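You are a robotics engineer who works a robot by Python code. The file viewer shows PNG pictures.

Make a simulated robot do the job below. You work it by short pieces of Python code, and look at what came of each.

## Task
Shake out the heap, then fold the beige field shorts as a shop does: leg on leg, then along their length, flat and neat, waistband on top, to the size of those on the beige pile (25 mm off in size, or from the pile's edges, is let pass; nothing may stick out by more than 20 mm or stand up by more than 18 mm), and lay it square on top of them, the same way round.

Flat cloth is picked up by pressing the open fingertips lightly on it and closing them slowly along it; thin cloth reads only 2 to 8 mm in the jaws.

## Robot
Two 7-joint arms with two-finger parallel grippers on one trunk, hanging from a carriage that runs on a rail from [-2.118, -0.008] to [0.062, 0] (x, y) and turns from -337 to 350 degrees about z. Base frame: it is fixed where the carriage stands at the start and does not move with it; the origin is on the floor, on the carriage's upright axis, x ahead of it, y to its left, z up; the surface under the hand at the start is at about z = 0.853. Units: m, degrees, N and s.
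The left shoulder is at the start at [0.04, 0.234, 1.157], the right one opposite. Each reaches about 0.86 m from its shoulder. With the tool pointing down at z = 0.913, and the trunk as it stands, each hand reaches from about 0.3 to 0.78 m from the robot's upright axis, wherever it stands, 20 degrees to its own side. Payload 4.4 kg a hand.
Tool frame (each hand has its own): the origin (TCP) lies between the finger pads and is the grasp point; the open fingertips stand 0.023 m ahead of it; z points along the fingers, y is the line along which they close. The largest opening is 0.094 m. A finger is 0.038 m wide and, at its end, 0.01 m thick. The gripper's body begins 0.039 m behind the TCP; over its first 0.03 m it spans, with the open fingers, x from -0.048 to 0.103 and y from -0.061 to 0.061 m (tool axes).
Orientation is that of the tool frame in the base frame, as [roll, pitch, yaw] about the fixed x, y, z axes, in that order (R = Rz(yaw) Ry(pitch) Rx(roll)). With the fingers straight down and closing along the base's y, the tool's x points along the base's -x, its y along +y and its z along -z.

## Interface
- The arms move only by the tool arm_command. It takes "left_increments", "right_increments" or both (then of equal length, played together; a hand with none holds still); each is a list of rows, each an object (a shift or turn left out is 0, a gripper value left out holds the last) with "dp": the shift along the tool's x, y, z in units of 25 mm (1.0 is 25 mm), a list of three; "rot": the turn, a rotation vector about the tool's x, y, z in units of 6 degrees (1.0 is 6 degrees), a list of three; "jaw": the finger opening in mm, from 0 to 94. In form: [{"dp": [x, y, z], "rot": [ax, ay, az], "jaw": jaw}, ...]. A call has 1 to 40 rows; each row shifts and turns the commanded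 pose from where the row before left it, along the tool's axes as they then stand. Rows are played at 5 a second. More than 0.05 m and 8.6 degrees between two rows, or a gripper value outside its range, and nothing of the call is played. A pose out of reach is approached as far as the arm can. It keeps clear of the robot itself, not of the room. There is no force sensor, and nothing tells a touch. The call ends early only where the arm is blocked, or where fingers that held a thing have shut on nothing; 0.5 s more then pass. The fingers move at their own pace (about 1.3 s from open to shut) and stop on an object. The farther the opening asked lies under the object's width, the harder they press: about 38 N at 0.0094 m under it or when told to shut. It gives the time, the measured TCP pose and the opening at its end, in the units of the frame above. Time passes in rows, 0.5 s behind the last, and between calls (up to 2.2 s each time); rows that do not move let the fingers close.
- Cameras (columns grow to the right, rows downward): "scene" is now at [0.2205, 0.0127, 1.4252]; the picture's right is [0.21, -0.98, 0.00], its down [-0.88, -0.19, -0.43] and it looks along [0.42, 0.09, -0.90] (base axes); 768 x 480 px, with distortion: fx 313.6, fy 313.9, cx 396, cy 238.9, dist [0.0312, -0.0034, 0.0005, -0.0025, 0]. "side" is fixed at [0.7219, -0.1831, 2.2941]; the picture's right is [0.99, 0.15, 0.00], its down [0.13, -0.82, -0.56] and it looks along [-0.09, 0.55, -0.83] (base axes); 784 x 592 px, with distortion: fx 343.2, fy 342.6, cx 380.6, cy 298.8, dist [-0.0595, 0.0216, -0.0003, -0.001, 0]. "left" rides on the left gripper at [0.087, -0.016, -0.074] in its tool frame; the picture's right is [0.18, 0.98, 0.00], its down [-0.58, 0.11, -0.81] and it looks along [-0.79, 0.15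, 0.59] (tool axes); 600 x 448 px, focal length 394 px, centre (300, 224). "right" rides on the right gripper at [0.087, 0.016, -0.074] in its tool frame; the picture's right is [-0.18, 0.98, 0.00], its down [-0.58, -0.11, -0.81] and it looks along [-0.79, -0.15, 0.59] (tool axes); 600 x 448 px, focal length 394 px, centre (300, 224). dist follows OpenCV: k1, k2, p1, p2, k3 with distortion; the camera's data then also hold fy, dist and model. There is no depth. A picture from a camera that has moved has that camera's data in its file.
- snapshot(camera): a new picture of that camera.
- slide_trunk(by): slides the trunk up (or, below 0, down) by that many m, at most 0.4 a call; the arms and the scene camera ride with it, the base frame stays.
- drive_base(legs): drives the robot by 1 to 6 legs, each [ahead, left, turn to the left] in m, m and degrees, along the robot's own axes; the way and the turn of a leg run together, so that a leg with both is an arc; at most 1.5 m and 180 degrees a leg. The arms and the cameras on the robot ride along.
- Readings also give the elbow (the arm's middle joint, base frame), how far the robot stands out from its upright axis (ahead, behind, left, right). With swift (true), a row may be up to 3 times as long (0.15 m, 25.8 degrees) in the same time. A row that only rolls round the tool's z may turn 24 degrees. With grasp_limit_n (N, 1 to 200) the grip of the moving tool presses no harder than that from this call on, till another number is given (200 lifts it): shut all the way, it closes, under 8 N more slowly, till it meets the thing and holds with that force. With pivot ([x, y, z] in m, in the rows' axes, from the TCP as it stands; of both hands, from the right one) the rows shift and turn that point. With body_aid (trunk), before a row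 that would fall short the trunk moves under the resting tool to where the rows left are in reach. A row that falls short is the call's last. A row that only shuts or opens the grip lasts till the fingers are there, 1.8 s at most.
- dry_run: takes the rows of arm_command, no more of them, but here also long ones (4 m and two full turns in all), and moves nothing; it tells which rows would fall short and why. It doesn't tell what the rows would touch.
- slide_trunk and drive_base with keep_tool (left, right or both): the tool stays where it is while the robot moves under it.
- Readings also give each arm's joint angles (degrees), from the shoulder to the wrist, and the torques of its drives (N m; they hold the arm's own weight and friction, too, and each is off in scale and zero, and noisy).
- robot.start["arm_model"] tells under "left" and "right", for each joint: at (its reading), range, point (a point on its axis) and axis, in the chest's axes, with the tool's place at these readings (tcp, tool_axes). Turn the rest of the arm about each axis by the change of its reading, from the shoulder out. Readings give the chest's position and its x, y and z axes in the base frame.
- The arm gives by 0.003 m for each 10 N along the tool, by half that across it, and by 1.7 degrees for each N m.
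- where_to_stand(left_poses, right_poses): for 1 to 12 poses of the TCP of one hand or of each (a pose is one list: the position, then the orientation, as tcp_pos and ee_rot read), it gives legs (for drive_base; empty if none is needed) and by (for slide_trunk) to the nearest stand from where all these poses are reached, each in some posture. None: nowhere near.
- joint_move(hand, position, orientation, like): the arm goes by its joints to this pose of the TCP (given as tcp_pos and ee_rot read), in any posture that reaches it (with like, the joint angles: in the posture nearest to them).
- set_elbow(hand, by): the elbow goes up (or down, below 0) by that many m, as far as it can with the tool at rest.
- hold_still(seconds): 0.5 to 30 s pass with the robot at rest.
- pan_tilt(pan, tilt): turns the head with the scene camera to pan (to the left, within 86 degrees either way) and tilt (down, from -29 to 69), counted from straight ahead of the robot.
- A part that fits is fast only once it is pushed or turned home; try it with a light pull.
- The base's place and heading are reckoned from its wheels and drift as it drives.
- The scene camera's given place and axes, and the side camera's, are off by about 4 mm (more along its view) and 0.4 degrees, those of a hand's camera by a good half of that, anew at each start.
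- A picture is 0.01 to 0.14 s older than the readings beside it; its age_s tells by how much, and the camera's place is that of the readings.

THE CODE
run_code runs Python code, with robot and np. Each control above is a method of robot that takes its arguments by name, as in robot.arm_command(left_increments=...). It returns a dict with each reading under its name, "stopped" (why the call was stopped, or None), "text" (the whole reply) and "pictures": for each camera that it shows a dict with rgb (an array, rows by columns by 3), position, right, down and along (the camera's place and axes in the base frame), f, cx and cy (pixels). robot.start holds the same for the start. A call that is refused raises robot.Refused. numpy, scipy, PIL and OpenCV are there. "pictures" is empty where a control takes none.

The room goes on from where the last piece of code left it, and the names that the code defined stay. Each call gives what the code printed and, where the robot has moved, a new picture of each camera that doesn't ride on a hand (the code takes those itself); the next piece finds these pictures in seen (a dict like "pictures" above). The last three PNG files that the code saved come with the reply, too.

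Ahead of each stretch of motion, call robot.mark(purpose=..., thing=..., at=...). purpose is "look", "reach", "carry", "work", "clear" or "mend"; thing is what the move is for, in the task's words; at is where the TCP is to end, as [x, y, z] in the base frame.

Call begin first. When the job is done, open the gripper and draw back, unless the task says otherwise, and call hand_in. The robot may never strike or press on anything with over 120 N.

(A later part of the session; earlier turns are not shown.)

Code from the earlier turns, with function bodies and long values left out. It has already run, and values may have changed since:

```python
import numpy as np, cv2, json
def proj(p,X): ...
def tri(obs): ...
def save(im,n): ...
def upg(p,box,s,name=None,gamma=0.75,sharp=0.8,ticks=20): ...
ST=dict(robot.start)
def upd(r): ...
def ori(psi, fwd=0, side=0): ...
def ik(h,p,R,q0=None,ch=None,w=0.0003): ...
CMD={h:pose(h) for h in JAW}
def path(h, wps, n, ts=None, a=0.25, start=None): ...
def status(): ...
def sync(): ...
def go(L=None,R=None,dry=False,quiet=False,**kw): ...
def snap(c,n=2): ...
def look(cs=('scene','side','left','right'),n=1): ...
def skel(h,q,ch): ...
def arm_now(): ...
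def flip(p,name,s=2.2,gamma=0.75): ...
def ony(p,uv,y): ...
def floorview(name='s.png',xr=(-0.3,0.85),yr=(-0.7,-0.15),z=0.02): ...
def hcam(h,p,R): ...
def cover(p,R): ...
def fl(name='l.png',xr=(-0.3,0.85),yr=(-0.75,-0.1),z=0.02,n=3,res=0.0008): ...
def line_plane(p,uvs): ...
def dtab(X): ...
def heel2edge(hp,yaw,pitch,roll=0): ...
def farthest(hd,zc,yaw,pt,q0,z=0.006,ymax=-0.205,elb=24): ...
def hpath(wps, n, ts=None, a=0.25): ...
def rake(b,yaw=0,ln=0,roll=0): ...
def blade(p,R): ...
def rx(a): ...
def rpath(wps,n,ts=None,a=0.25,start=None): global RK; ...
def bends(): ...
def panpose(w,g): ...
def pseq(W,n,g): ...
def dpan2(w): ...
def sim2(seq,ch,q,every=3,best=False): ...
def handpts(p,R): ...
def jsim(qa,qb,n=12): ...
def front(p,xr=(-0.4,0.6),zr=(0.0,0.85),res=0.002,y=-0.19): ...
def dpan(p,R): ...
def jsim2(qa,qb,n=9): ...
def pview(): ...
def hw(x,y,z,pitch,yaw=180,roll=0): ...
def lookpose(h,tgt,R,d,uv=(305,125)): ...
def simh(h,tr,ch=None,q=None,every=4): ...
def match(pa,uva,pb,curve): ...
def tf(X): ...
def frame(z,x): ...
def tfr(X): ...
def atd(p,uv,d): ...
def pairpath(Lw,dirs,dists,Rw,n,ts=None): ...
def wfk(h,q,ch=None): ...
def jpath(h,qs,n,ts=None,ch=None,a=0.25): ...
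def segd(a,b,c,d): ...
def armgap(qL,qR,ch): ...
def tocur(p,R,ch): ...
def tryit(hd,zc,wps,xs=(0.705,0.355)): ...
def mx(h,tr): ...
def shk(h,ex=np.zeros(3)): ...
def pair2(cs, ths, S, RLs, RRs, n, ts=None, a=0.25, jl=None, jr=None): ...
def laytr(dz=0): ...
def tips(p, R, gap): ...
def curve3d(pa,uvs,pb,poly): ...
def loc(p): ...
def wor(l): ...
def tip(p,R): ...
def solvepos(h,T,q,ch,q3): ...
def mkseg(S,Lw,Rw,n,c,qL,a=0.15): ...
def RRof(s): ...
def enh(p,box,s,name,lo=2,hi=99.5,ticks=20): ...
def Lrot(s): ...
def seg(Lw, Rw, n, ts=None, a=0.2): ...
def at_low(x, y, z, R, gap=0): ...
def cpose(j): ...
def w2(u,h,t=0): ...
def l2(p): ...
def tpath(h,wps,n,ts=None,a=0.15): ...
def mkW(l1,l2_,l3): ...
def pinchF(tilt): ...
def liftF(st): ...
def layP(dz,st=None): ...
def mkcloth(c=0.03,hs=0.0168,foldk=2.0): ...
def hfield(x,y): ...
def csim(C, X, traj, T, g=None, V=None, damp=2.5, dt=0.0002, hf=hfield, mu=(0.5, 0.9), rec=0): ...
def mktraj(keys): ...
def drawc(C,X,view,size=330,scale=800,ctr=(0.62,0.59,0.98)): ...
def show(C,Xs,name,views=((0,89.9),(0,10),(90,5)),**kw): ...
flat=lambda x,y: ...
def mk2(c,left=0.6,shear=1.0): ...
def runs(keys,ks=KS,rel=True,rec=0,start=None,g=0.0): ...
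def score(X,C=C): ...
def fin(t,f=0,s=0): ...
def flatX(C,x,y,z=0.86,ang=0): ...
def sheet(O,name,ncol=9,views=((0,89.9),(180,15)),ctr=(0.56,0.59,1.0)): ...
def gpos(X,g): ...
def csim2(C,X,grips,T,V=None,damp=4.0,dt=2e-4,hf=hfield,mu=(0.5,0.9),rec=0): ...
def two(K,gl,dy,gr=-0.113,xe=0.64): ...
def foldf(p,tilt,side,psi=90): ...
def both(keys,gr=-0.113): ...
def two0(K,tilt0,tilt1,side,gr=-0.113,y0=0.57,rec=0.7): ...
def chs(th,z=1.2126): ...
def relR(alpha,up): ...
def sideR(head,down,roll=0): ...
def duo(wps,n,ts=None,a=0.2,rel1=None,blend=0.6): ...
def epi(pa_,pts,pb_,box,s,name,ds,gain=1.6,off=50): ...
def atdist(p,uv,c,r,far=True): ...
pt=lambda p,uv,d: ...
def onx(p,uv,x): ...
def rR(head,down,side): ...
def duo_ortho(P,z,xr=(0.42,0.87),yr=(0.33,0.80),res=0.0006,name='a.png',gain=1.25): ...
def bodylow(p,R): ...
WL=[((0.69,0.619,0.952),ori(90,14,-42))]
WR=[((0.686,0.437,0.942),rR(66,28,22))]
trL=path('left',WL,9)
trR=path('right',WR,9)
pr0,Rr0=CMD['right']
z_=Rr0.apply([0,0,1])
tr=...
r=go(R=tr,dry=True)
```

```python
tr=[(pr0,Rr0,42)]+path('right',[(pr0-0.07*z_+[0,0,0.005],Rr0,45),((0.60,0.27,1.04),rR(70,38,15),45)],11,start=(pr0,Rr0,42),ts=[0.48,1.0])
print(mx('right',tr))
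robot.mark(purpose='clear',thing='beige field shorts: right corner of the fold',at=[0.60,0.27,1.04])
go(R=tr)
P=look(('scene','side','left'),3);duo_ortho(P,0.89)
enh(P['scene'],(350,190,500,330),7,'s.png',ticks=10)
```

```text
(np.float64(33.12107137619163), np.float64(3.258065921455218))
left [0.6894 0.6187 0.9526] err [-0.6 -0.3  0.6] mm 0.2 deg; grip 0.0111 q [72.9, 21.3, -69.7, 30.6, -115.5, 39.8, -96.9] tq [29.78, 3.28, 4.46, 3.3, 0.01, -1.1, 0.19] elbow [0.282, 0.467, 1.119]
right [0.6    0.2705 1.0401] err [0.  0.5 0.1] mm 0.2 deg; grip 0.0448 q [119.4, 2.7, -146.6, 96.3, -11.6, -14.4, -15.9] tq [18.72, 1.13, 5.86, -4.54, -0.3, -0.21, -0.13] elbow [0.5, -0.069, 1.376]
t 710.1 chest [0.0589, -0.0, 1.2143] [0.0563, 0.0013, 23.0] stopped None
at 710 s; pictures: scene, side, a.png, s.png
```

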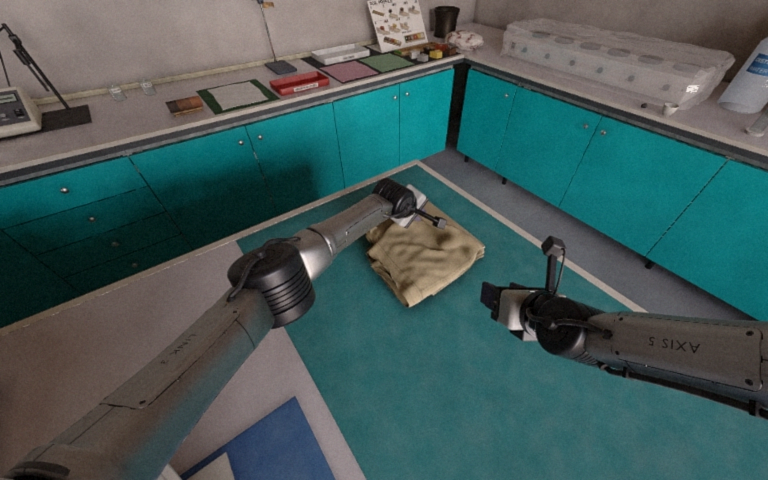

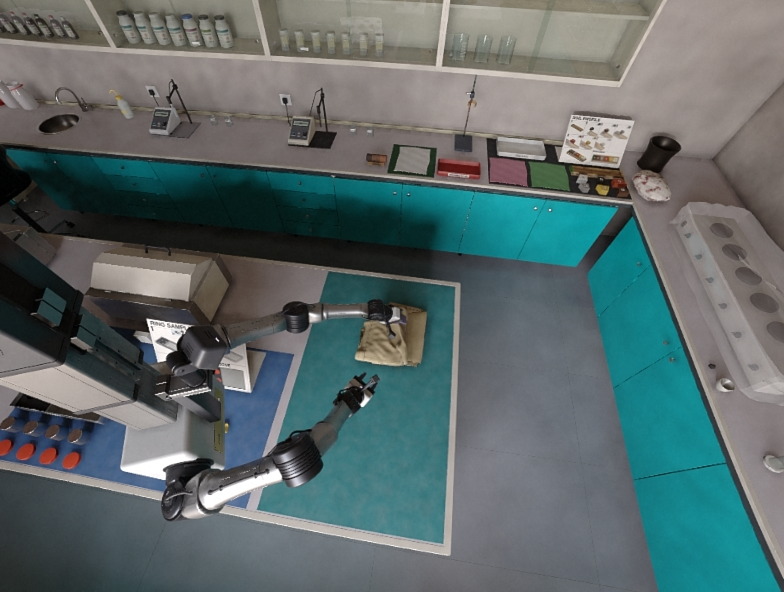

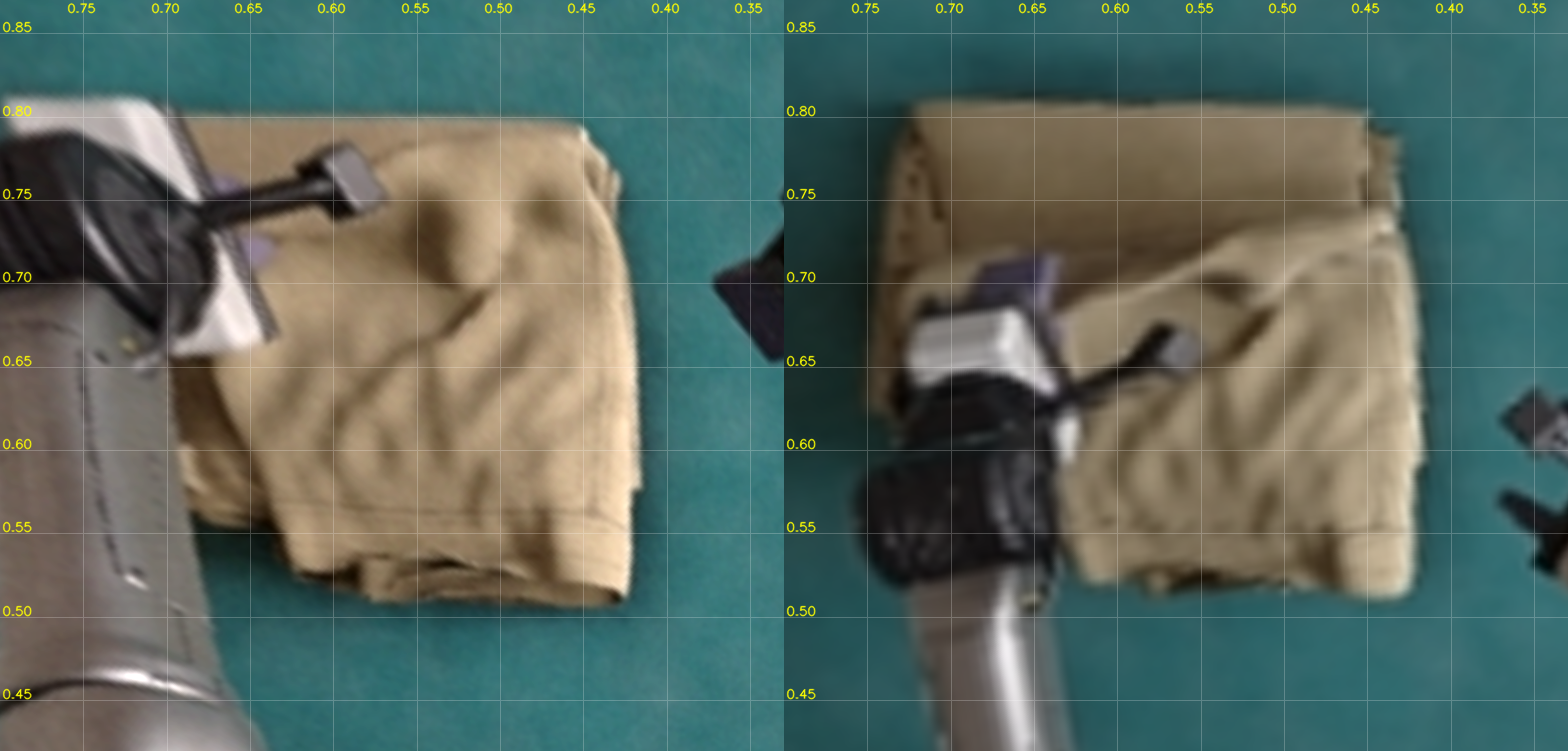

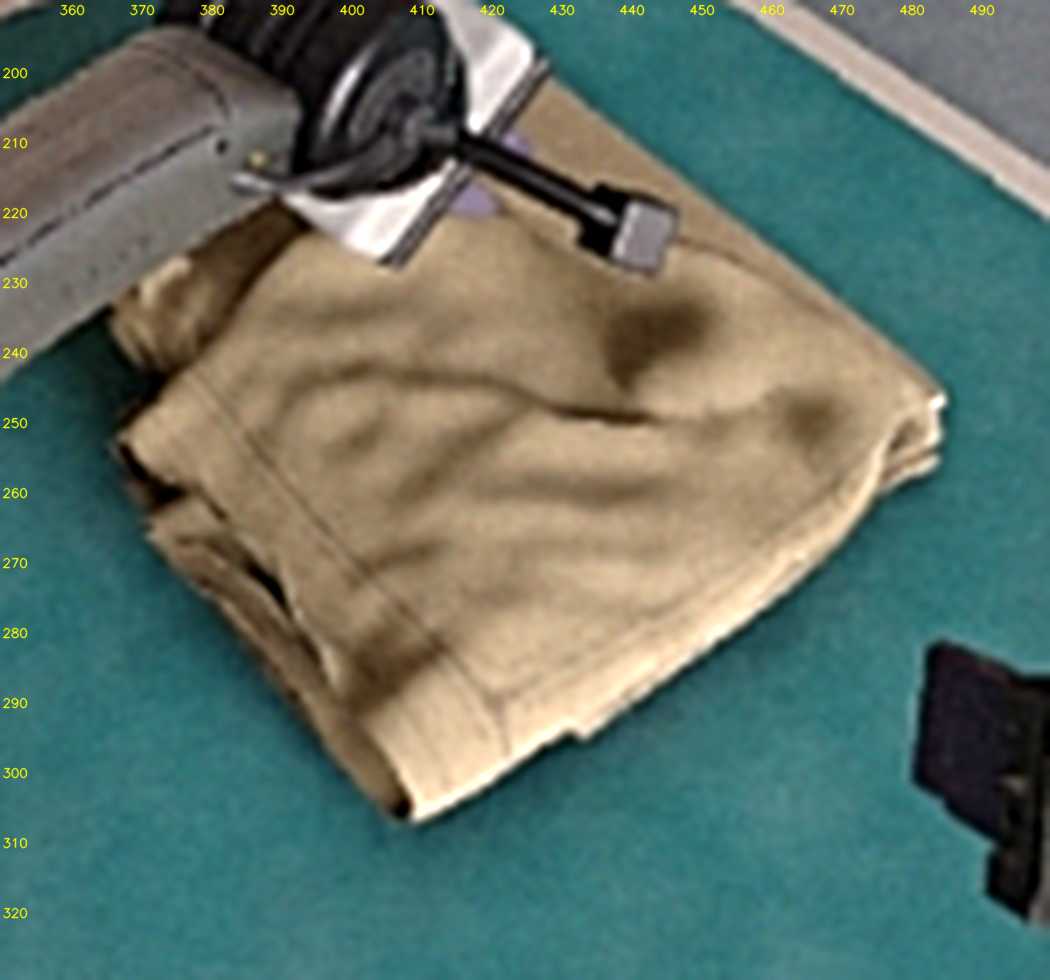

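```python
q=ST['left_joint angles']
for th in (15,5,-5,-15,-25):
    q,e1,e2=ik('left',*CMD['left'],q,chs(th));print(th,np.round(q),round(e1*1000),np.round(skel('left',q,chs(th))[3],2))
for p,R in [((0.745,0.65,0.945),ori(90,0,-20)),((0.76,0.65,0.94),ori(90,0,-15)),((0.83,0.66,0.92),ori(90,10,-45))]:
    q2,e1,e2=ik('left',p,R,q,chs(-25));print(np.round(q2),round(e1*1000))
robot.mark(purpose='carry',thing='beige field shorts onto the beige pile',at=[0.745,0.65,0.945])
r=upd(robot.drive_base(legs=[[0,0,-48]],keep_tool='left'));print(r['stopped']);sync();status()
upd(robot.pan_tilt(pan=66,tilt=48))
P=look(('scene','side','left'),3);duo_ortho(P,0.89)
```

```text
15 [  67.   38.  -66.   49. -124.   44.  -85.] 0 [0.27 0.51 1.1 ]
5 [  54.   53.  -50.   64. -130.   48.  -80.] 0 [0.26 0.54 1.09]
-5 [  35.   68.  -35.   73. -129.   47.  -74.] 0 [0.26 0.56 1.1 ]
-15 [  11.   89.  -35.   80. -121.   30.  -56.] 0 [0.28 0.57 1.2 ]
-25 [  21.  105.  -68.   83. -132.   12.  -25.] 0 [0.34 0.54 1.28]
[  28.   81.  -35.   38.  -82.   61. -115.] 0
[ -64.  108.   -0.   41.  -18.   46. -127.] 17
[  51.   65.  -48.   10.  -73.   35. -136.] 1
None
left [0.6859 0.6226 0.9526] err [0. 0. 0.] mm 0.0 deg; grip 0.0109 q [40.4, 103.6, -81.8, 83.0, -124.6, 16.4, -38.5] tq [4.64, 21.45, 6.75, -2.62, -0.08, -0.49, 0.16] elbow [0.318, 0.548, 1.261]
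right [ 0.6233 -0.2177  1.0399] err [0. 0. 0.] mm 0.0 deg; grip 0.0448 q [119.3, 2.8, -146.5, 96.2, -11.7, -14.3, -15.8] tq [19.74, 0.69, 5.52, -4.62, -0.16, -0.33, -0.18] elbow [0.305, -0.373, 1.375]
t 717.3 chest [0.0588, 0.0002, 1.2143] [0.0541, -0.0007, -24.9] stopped None
at 719 s; pictures: scene, side, a.png
```

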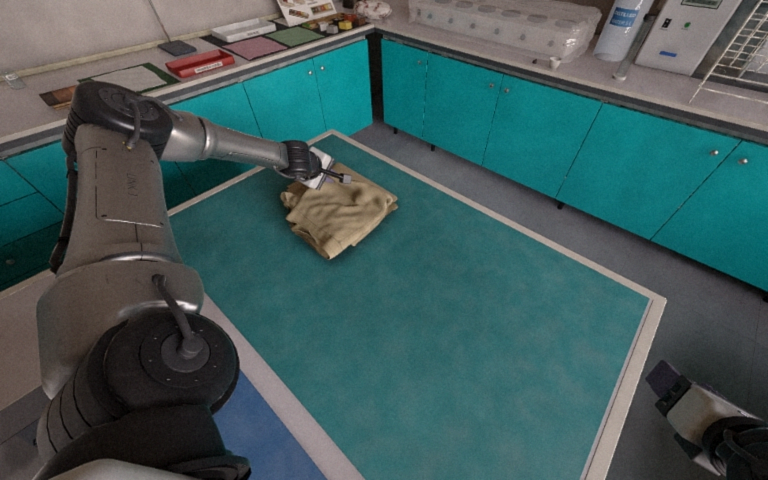

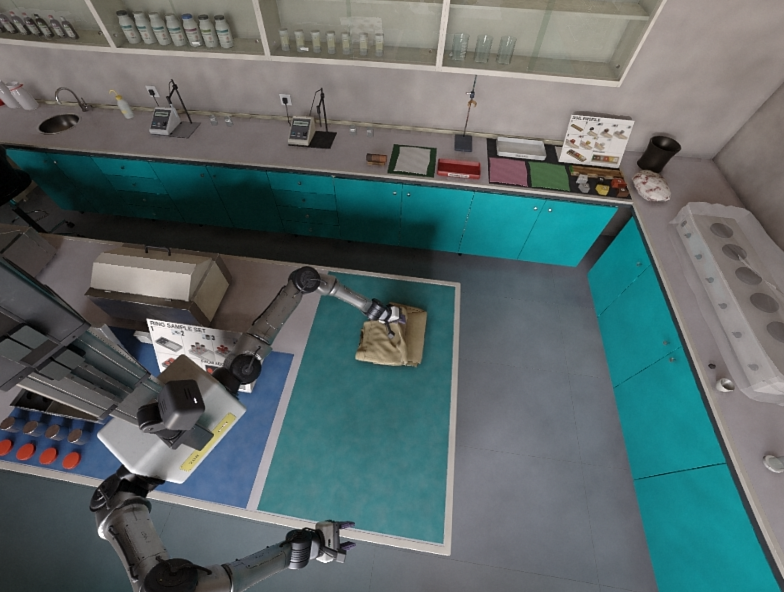

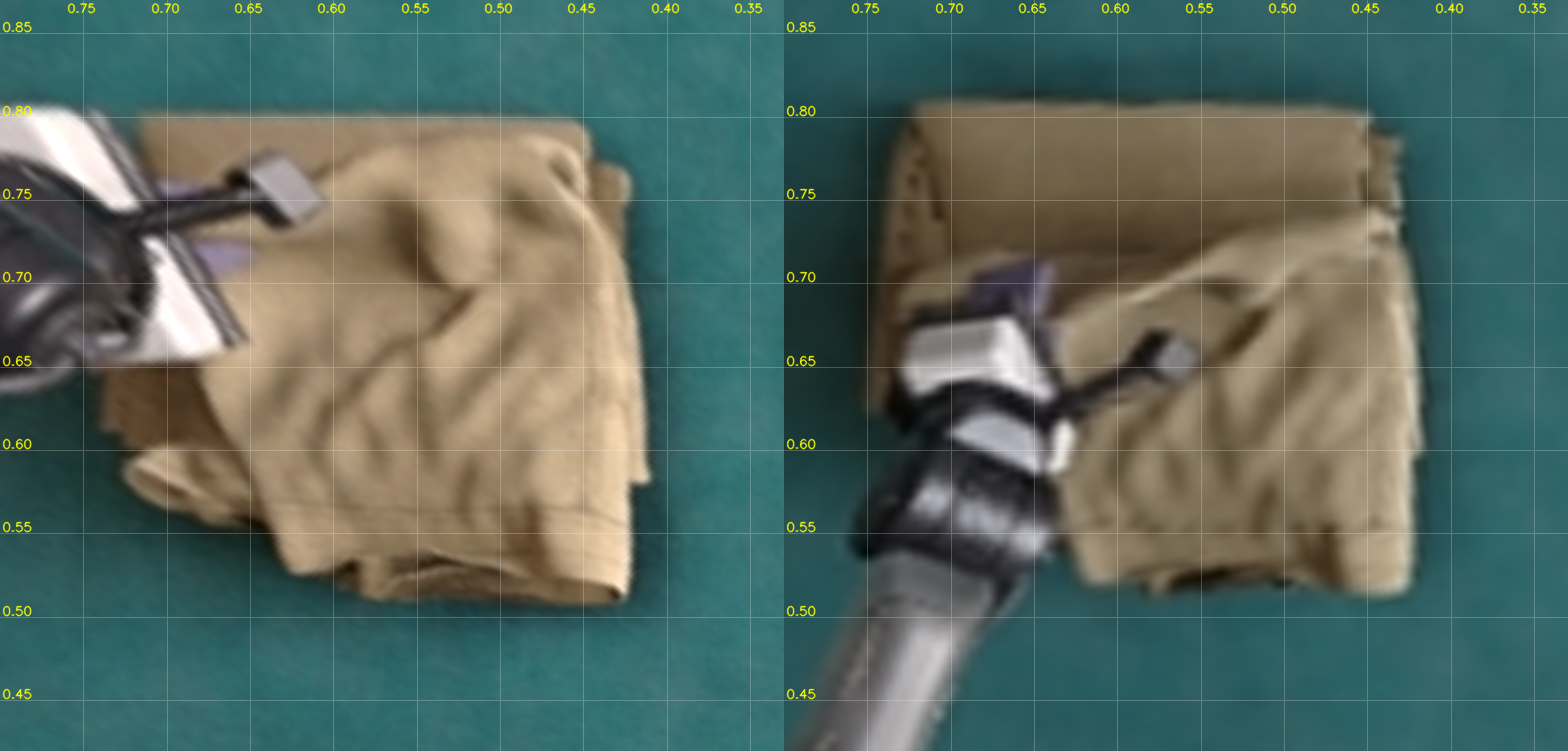

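```python
print(tip(*CMD['left']))
for s in (-15,-20,-25):
    tr=tpath('left',[((0.755,0.655,0.926),ori(90,3,s))],10);r=go(L=tr,dry=True)
    if 'every row' in r['text']: break
simh('left',tr,every=3)
if 'every row' in r['text']:
    go(L=tr)
    P=look(('scene','side','left'),3);duo_ortho(P,0.895)
    enh(P['scene'],(265,135,415,275),7,'s.png',ticks=10)
```

```text
[0.70083004 0.62817892 0.93601779]
left 10 rows; max step mm 8.4 deg 3.4
every row is in reach
l 0 [0.69 0.62 0.95] [  38  103  -80   82 -118   16  -45] err 0 0.0 elb [0.32 0.55 1.26]
l 3 [0.71 0.63 0.95] [ 32  98 -68  70 -80  27 -85] err 0 0.0 elb [0.35 0.54 1.24]
l 6 [0.73 0.65 0.95] [  32   89  -56   53  -76   48 -102] err 0 0.0 elb [0.38 0.52 1.2 ]
l 9 [0.75 0.65 0.95] [  49   78  -54   31  -86   66 -115] err 0 0.0 elb [0.43 0.48 1.16]
left [0.749  0.6535 0.948 ] err [-0.1 -0.3 -0.2] mm 0.2 deg; grip 0.0109 q [51.3, 77.8, -59.1, 31.0, -84.2, 65.0, -115.0] tq [11.22, 18.43, 3.78, 0.34, 0.09, -0.62, 0.17] elbow [0.428, 0.485, 1.161]
right [ 0.6232 -0.2179  1.04  ] err [-0.1 -0.2  0.1] mm 0.1 deg; grip 0.0448 q [119.3, 2.7, -146.6, 96.2, -11.6, -14.4, -15.8] tq [19.12, 1.19, 5.64, -4.64, -0.27, -0.26, -0.18] elbow [0.305, -0.372, 1.375]
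t 721.1 chest [0.0587, -0.0, 1.2144] [0.054, -0.0007, -24.9] stopped None
at 721 s; pictures: scene, side, a.png, s.png
```

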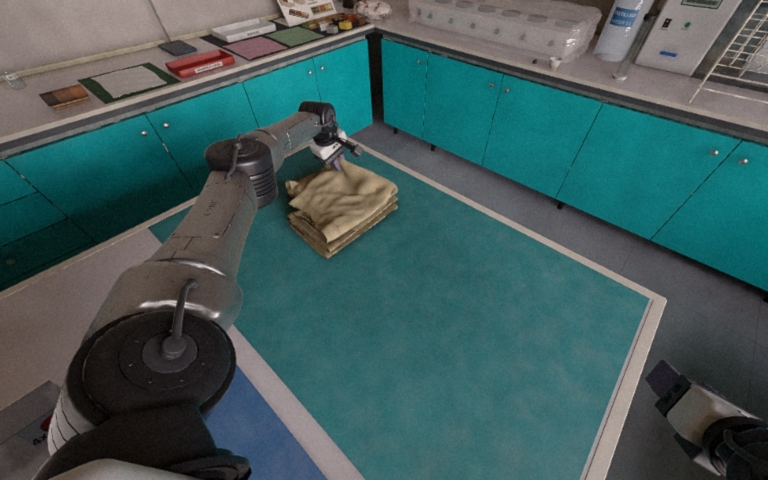

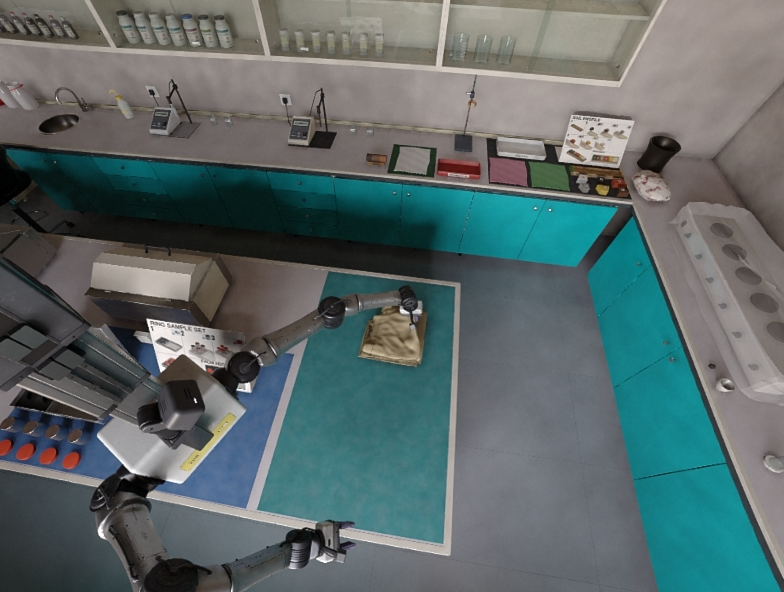

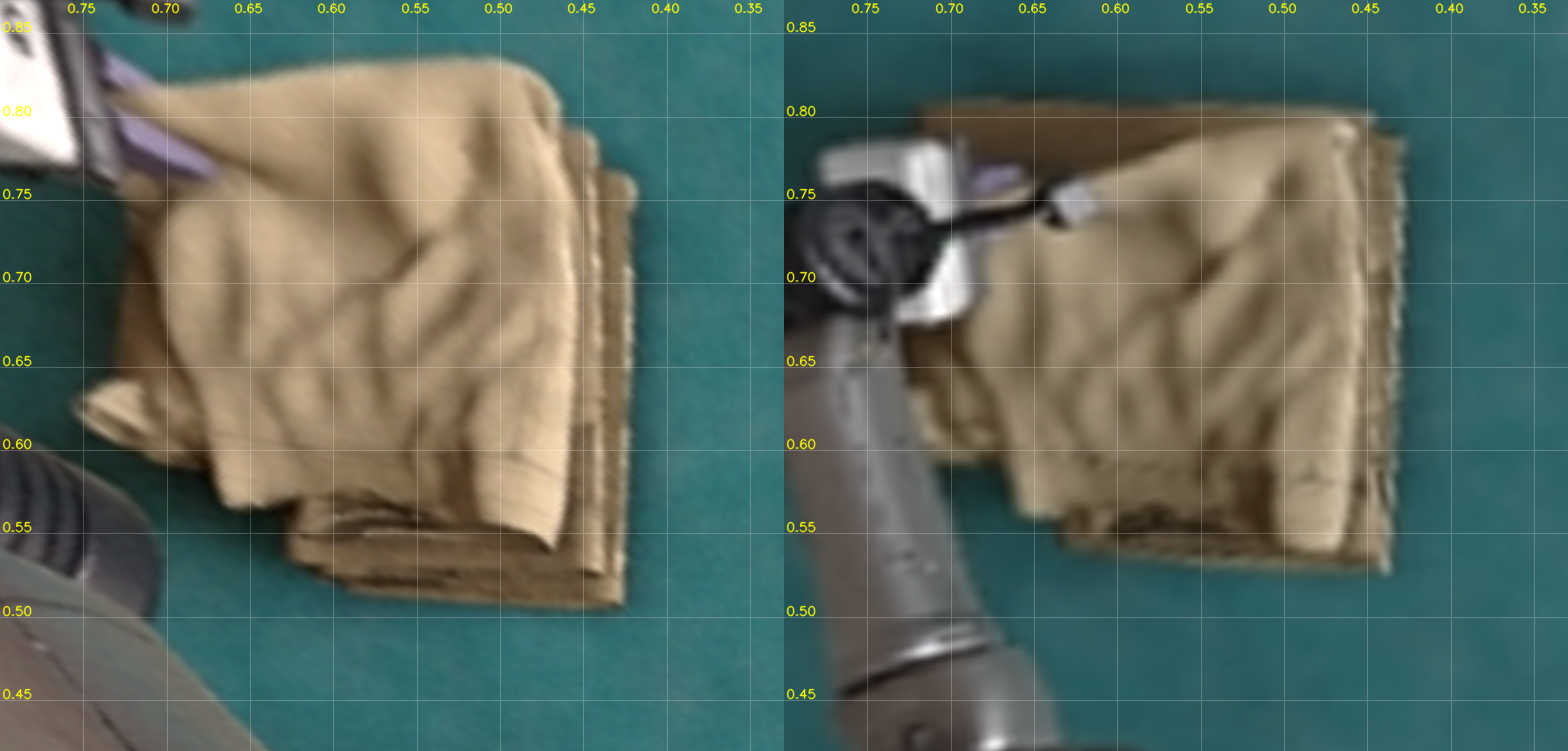

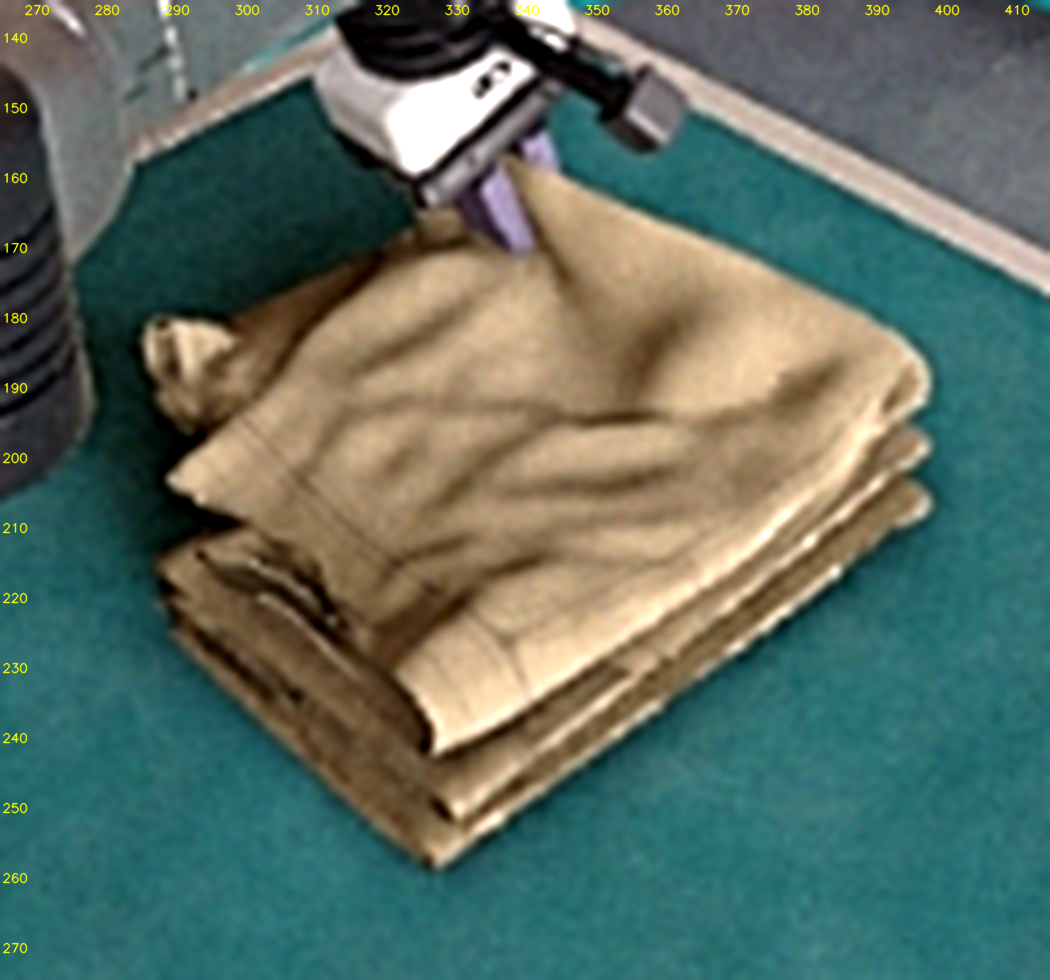

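```python
pl,Rl=CMD['left']
robot.mark(purpose='clear',thing='beige field shorts: the fold',at=[0.775,0.652,0.975])
tr=[(pl,Rl,35)]+path('left',[((0.772,0.652,0.958),ori(90,6,-24),62)],5,start=(pl,Rl,35))
r=go(L=tr,dry=True)
if 'every row' in r['text']:
    go(L=tr)
    P=look(('scene','side','left'),3);duo_ortho(P,0.895)
    enh(P['scene'],(265,135,415,275),7,'s.png',ticks=10);upg(P['left'],(0,0,600,448),2,'l.png',ticks=50)
```

```text
left 6 rows; max step mm 6.7 deg 2.5
every row is in reach
left [0.7716 0.6524 0.9576] err [-0.4  0.4 -0.4] mm 0.2 deg; grip 0.0622 q [48.3, 80.0, -58.5, 36.8, -83.1, 54.4, -110.5] tq [9.98, 18.9, 5.06, 0.24, 0.3, -0.6, 0.15] elbow [0.418, 0.494, 1.166]
right [ 0.6234 -0.2177  1.04  ] err [0.1 0.  0.1] mm 0.0 deg; grip 0.0448 q [119.3, 2.8, -146.5, 96.2, -11.7, -14.3, -15.8] tq [19.41, 0.89, 5.59, -4.55, -0.2, -0.28, -0.17] elbow [0.305, -0.373, 1.375]
t 723.5 chest [0.0589, 0.0002, 1.2143] [0.0541, -0.0007, -24.9] stopped None
at 724 s; pictures: scene, side, a.png, s.png, l.png
```

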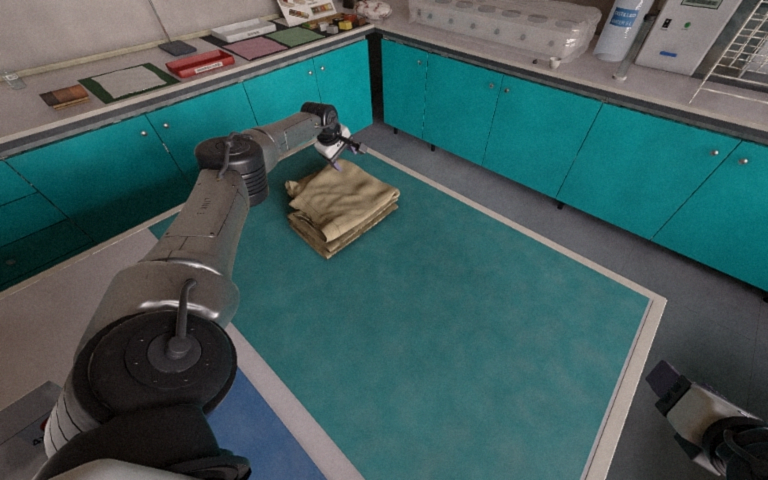

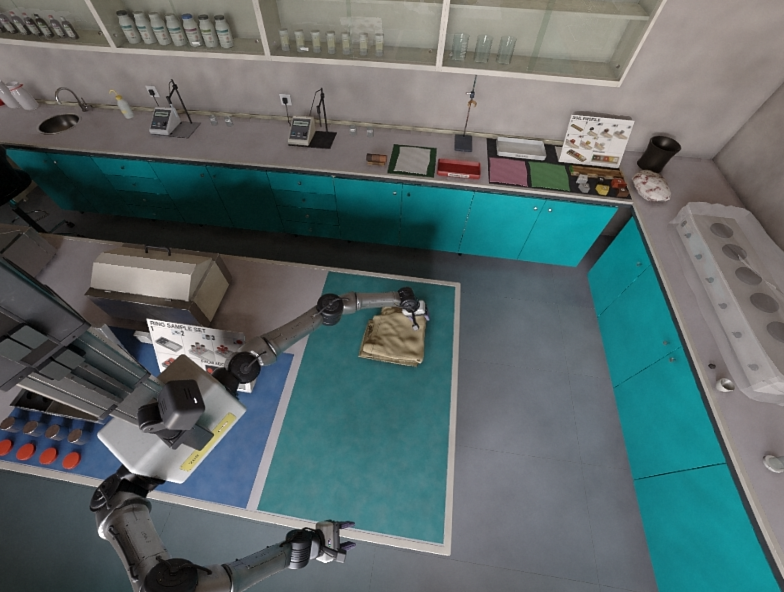

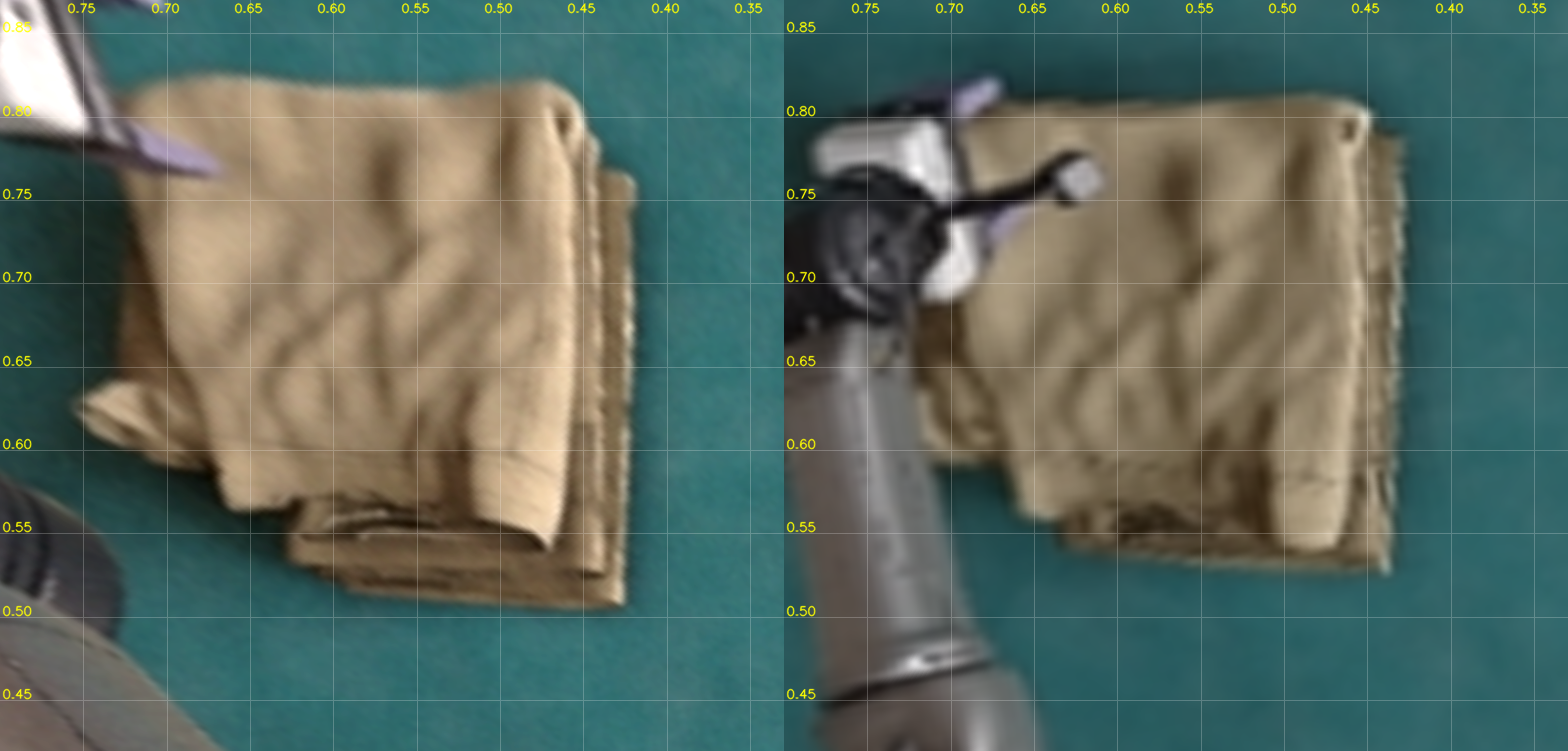

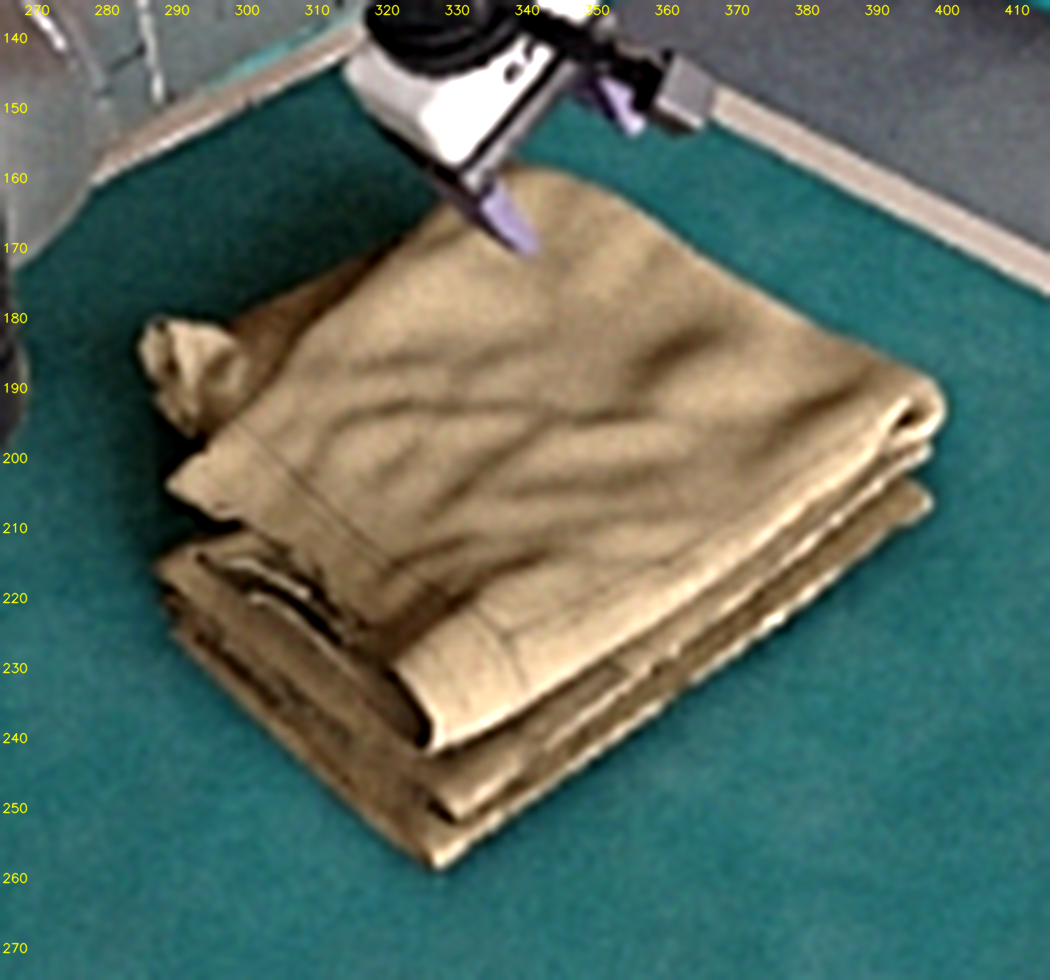

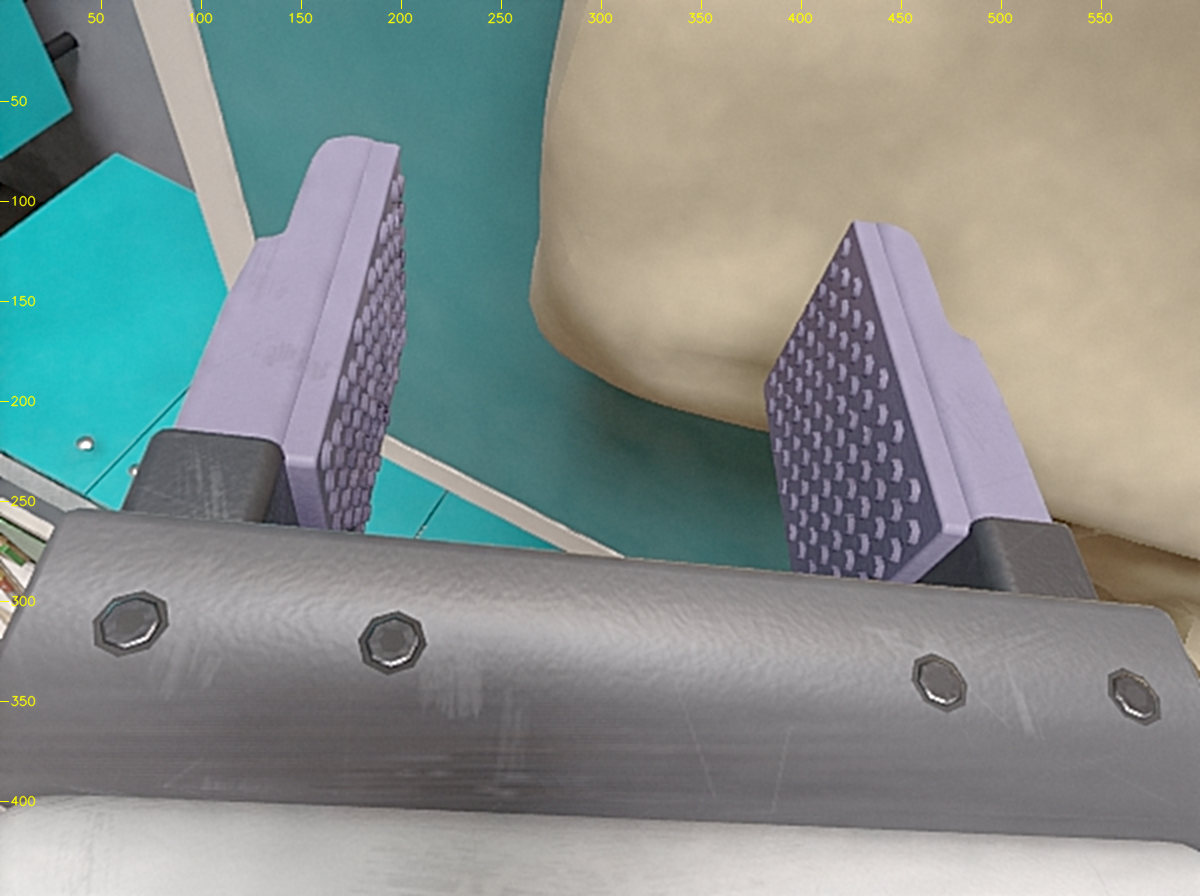

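```python
def orth(p,z,xs,ys):
    Y,X=np.meshgrid(ys,xs);uv=proj(p,np.c_[X.ravel(),Y.ravel(),np.full(X.size,z)]).astype(np.float32)
    return cv2.remap(p['rgb'].astype(np.float32),uv[:,0].reshape(X.shape),uv[:,1].reshape(X.shape),cv2.INTER_CUBIC)
def sweep(p1,p2,xr=(0.5,0.85),yr=(0.41,0.79),res=0.002,zs=np.arange(0.85,0.96,0.002),sig=6):
    xs=np.arange(xr[1],xr[0],-res);ys=np.arange(yr[1],yr[0],-res);S=[];G=lambda a,s=sig:cv2.GaussianBlur(a,(0,0),s)
    for z in zs:
        a=np.log(orth(p1,z,xs,ys)[...,:2].mean(2).clip(5));b=np.log(orth(p2,z,xs,ys)[...,:2].mean(2).clip(5))
        a=G(a,1.2);b=G(b,0.8);a-=G(a);b-=G(b)
        S.append(G(a*b)/np.sqrt(G(a*a)*G(b*b)+1e-9))
    S=np.array(S);return xs,ys,zs[S.argmax(0)],S.max(0)
def showh(xs,ys,Z,Q,name,p=None,thr=0.8,sc=5):
    im=cv2.applyColorMap(np.clip((Z-0.875)/0.06*255,0,255).astype(np.uint8),cv2.COLORMAP_JET)[...,::-1].copy();im[Q<thr]//=4
    im=cv2.resize(im,None,fx=sc,fy=sc,interpolation=cv2.INTER_NEAREST)
    for i in range(5,len(xs),10):
        cv2.putText(im,'%.2f'%xs[i],(0,i*sc),0,0.4,(255,255,0),1)
        for j in range(10,len(ys),10):
            if Q[i,j]>=thr: cv2.putText(im,'%d'%round((Z[i,j]-0.881)*1000),(j*sc-8,i*sc+4),0,0.45,(0,0,0),2);cv2.putText(im,'%d'%round((Z[i,j]-0.881)*1000),(j*sc-8,i*sc+4),0,0.45,(255,255,255),1)
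    for j in range(10,len(ys),10): cv2.putText(im,'%.2f'%ys[j],(j*sc-14,10),0,0.4,(255,255,0),1)
    if p is not None:
        o=cv2.resize(np.clip(orth(p,0.905,xs,ys)*1.25,0,255).astype(np.uint8),None,fx=sc,fy=sc,interpolation=cv2.INTER_CUBIC);im=np.hstack([im,o])
    save(im,name)
ps_=snap('scene',8);pd_=snap('side',8)
xs,ys,Z,Q=sweep(ps_,pd_);showh(xs,ys,Z,Q,'a.png',ps_)
print('pile corner check',tri([(ps_,(329.5,251.5)),(pd_,(359.5,354.3))]))
enh(pd_,(352,298,432,372),13,'d.png',ticks=10)
```

```text
pile corner check (array([0.531898  , 0.4522093 , 0.88081132]), [array([-0.7, -0.3]), array([0.1, 0.4])])
at 724 s; pictures: a.png, d.png
```

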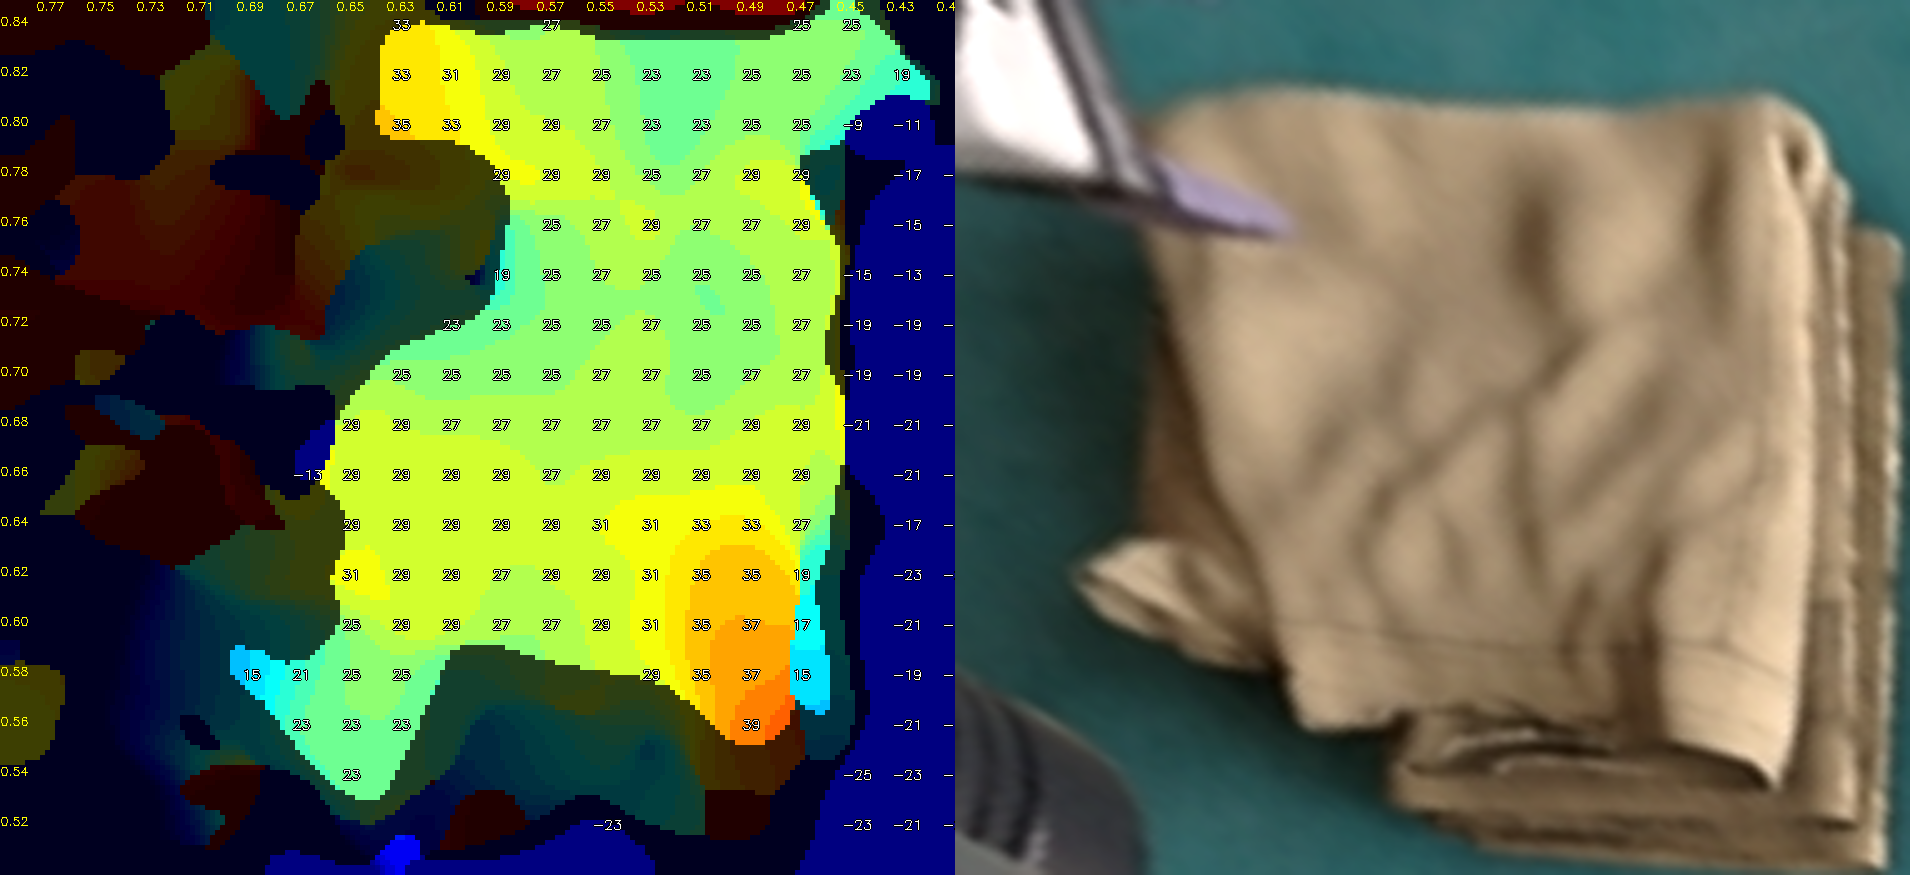

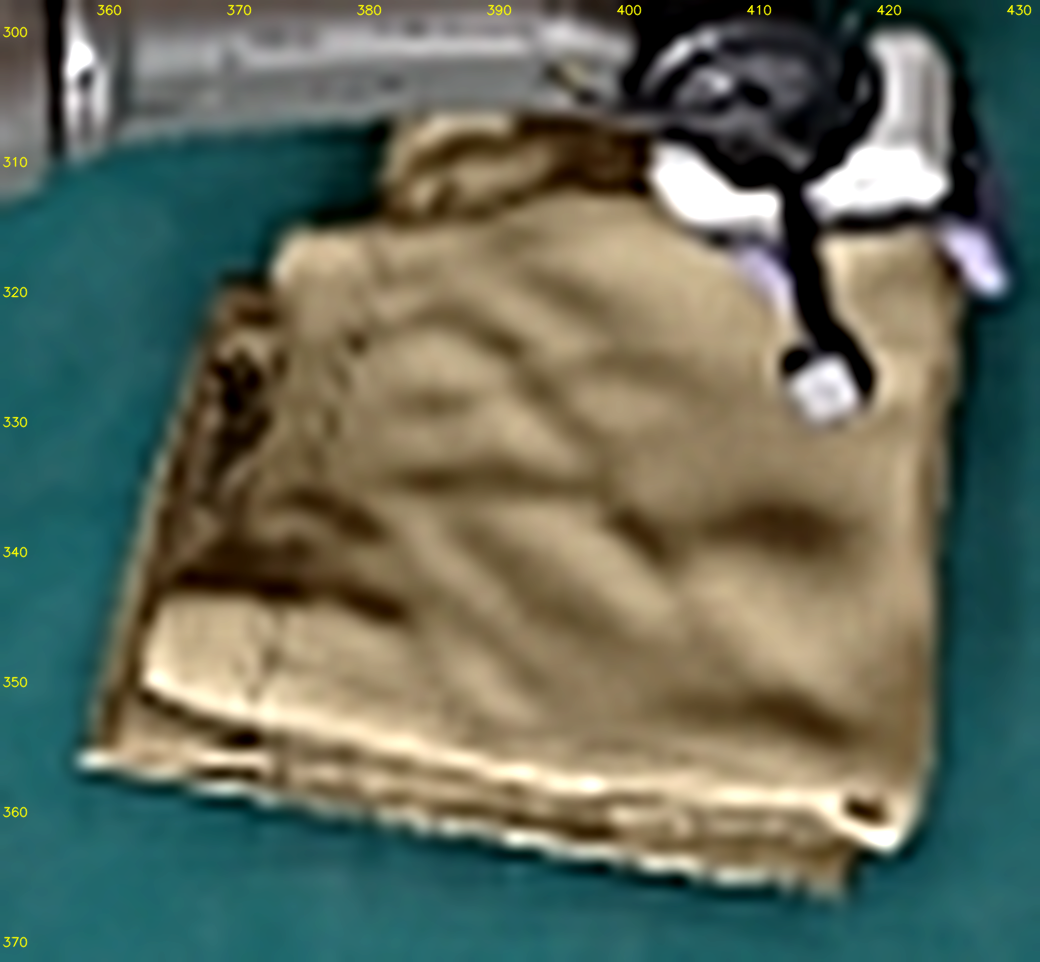

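```python
tr=path('left',[((0.71,0.68,0.99),ori(90,4,-12),70),((0.625,0.725,0.985),ori(90,0,0),75)],10)
simh('left',tr,every=9);print(mx('left',tr))
print(proj(hcam('left',*tr[-1][:2]),np.array([[0.61,0.735,0.91],[0.60,0.68,0.895],[0.62,0.755,0.875]])))
r=go(L=tr,dry=True)
if 'every row' in r['text']:
    robot.mark(purpose='reach',thing="beige field shorts: dog-eared corner of the leg's hem",at=[0.625,0.725,0.985])
    go(L=tr)
    P=look(('scene','side','left'),3);duo_ortho(P,0.905)
    enh(P['scene'],(265,135,415,275),7,'s.png',ticks=10);upg(P['left'],(0,0,600,448),2,'l.png',ticks=50)
```

```text
l 0 [0.77 0.65 0.96] [  48   81  -59   37  -83   55 -110] err 0 0.0 elb [0.42 0.5  1.17]
l 9 [0.62 0.72 0.98] [  41   91  -64   36  -70   77 -123] err 0 0.0 elb [0.37 0.53 1.21]
(np.float64(22.76130747565916), np.float64(3.699791086191733))
[[330.10263018  81.82798038]
 [394.48750092 -77.16080535]
 [299.07310669  71.69984324]]
left 10 rows; max step mm 22.8 deg 3.7
every row is in reach
left [0.6252 0.725  0.9853] err [0.2 0.  0.3] mm 0.2 deg; grip 0.0742 q [40.3, 91.4, -64.0, 35.9, -70.0, 77.1, -122.6] tq [6.09, 21.57, 4.21, -2.28, 0.07, 0.0, 0.18] elbow [0.372, 0.527, 1.209]
right [ 0.6234 -0.2177  1.04  ] err [0.1 0.  0.1] mm 0.0 deg; grip 0.0448 q [119.3, 2.8, -146.5, 96.2, -11.7, -14.3, -15.8] tq [19.6, 0.5, 5.41, -4.54, -0.17, -0.31, -0.18] elbow [0.305, -0.373, 1.375]
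t 726.0 chest [0.059, 0.0002, 1.2144] [0.0541, -0.0007, -24.9] stopped None
at 726 s; pictures: scene, side, a.png, s.png, l.png
```

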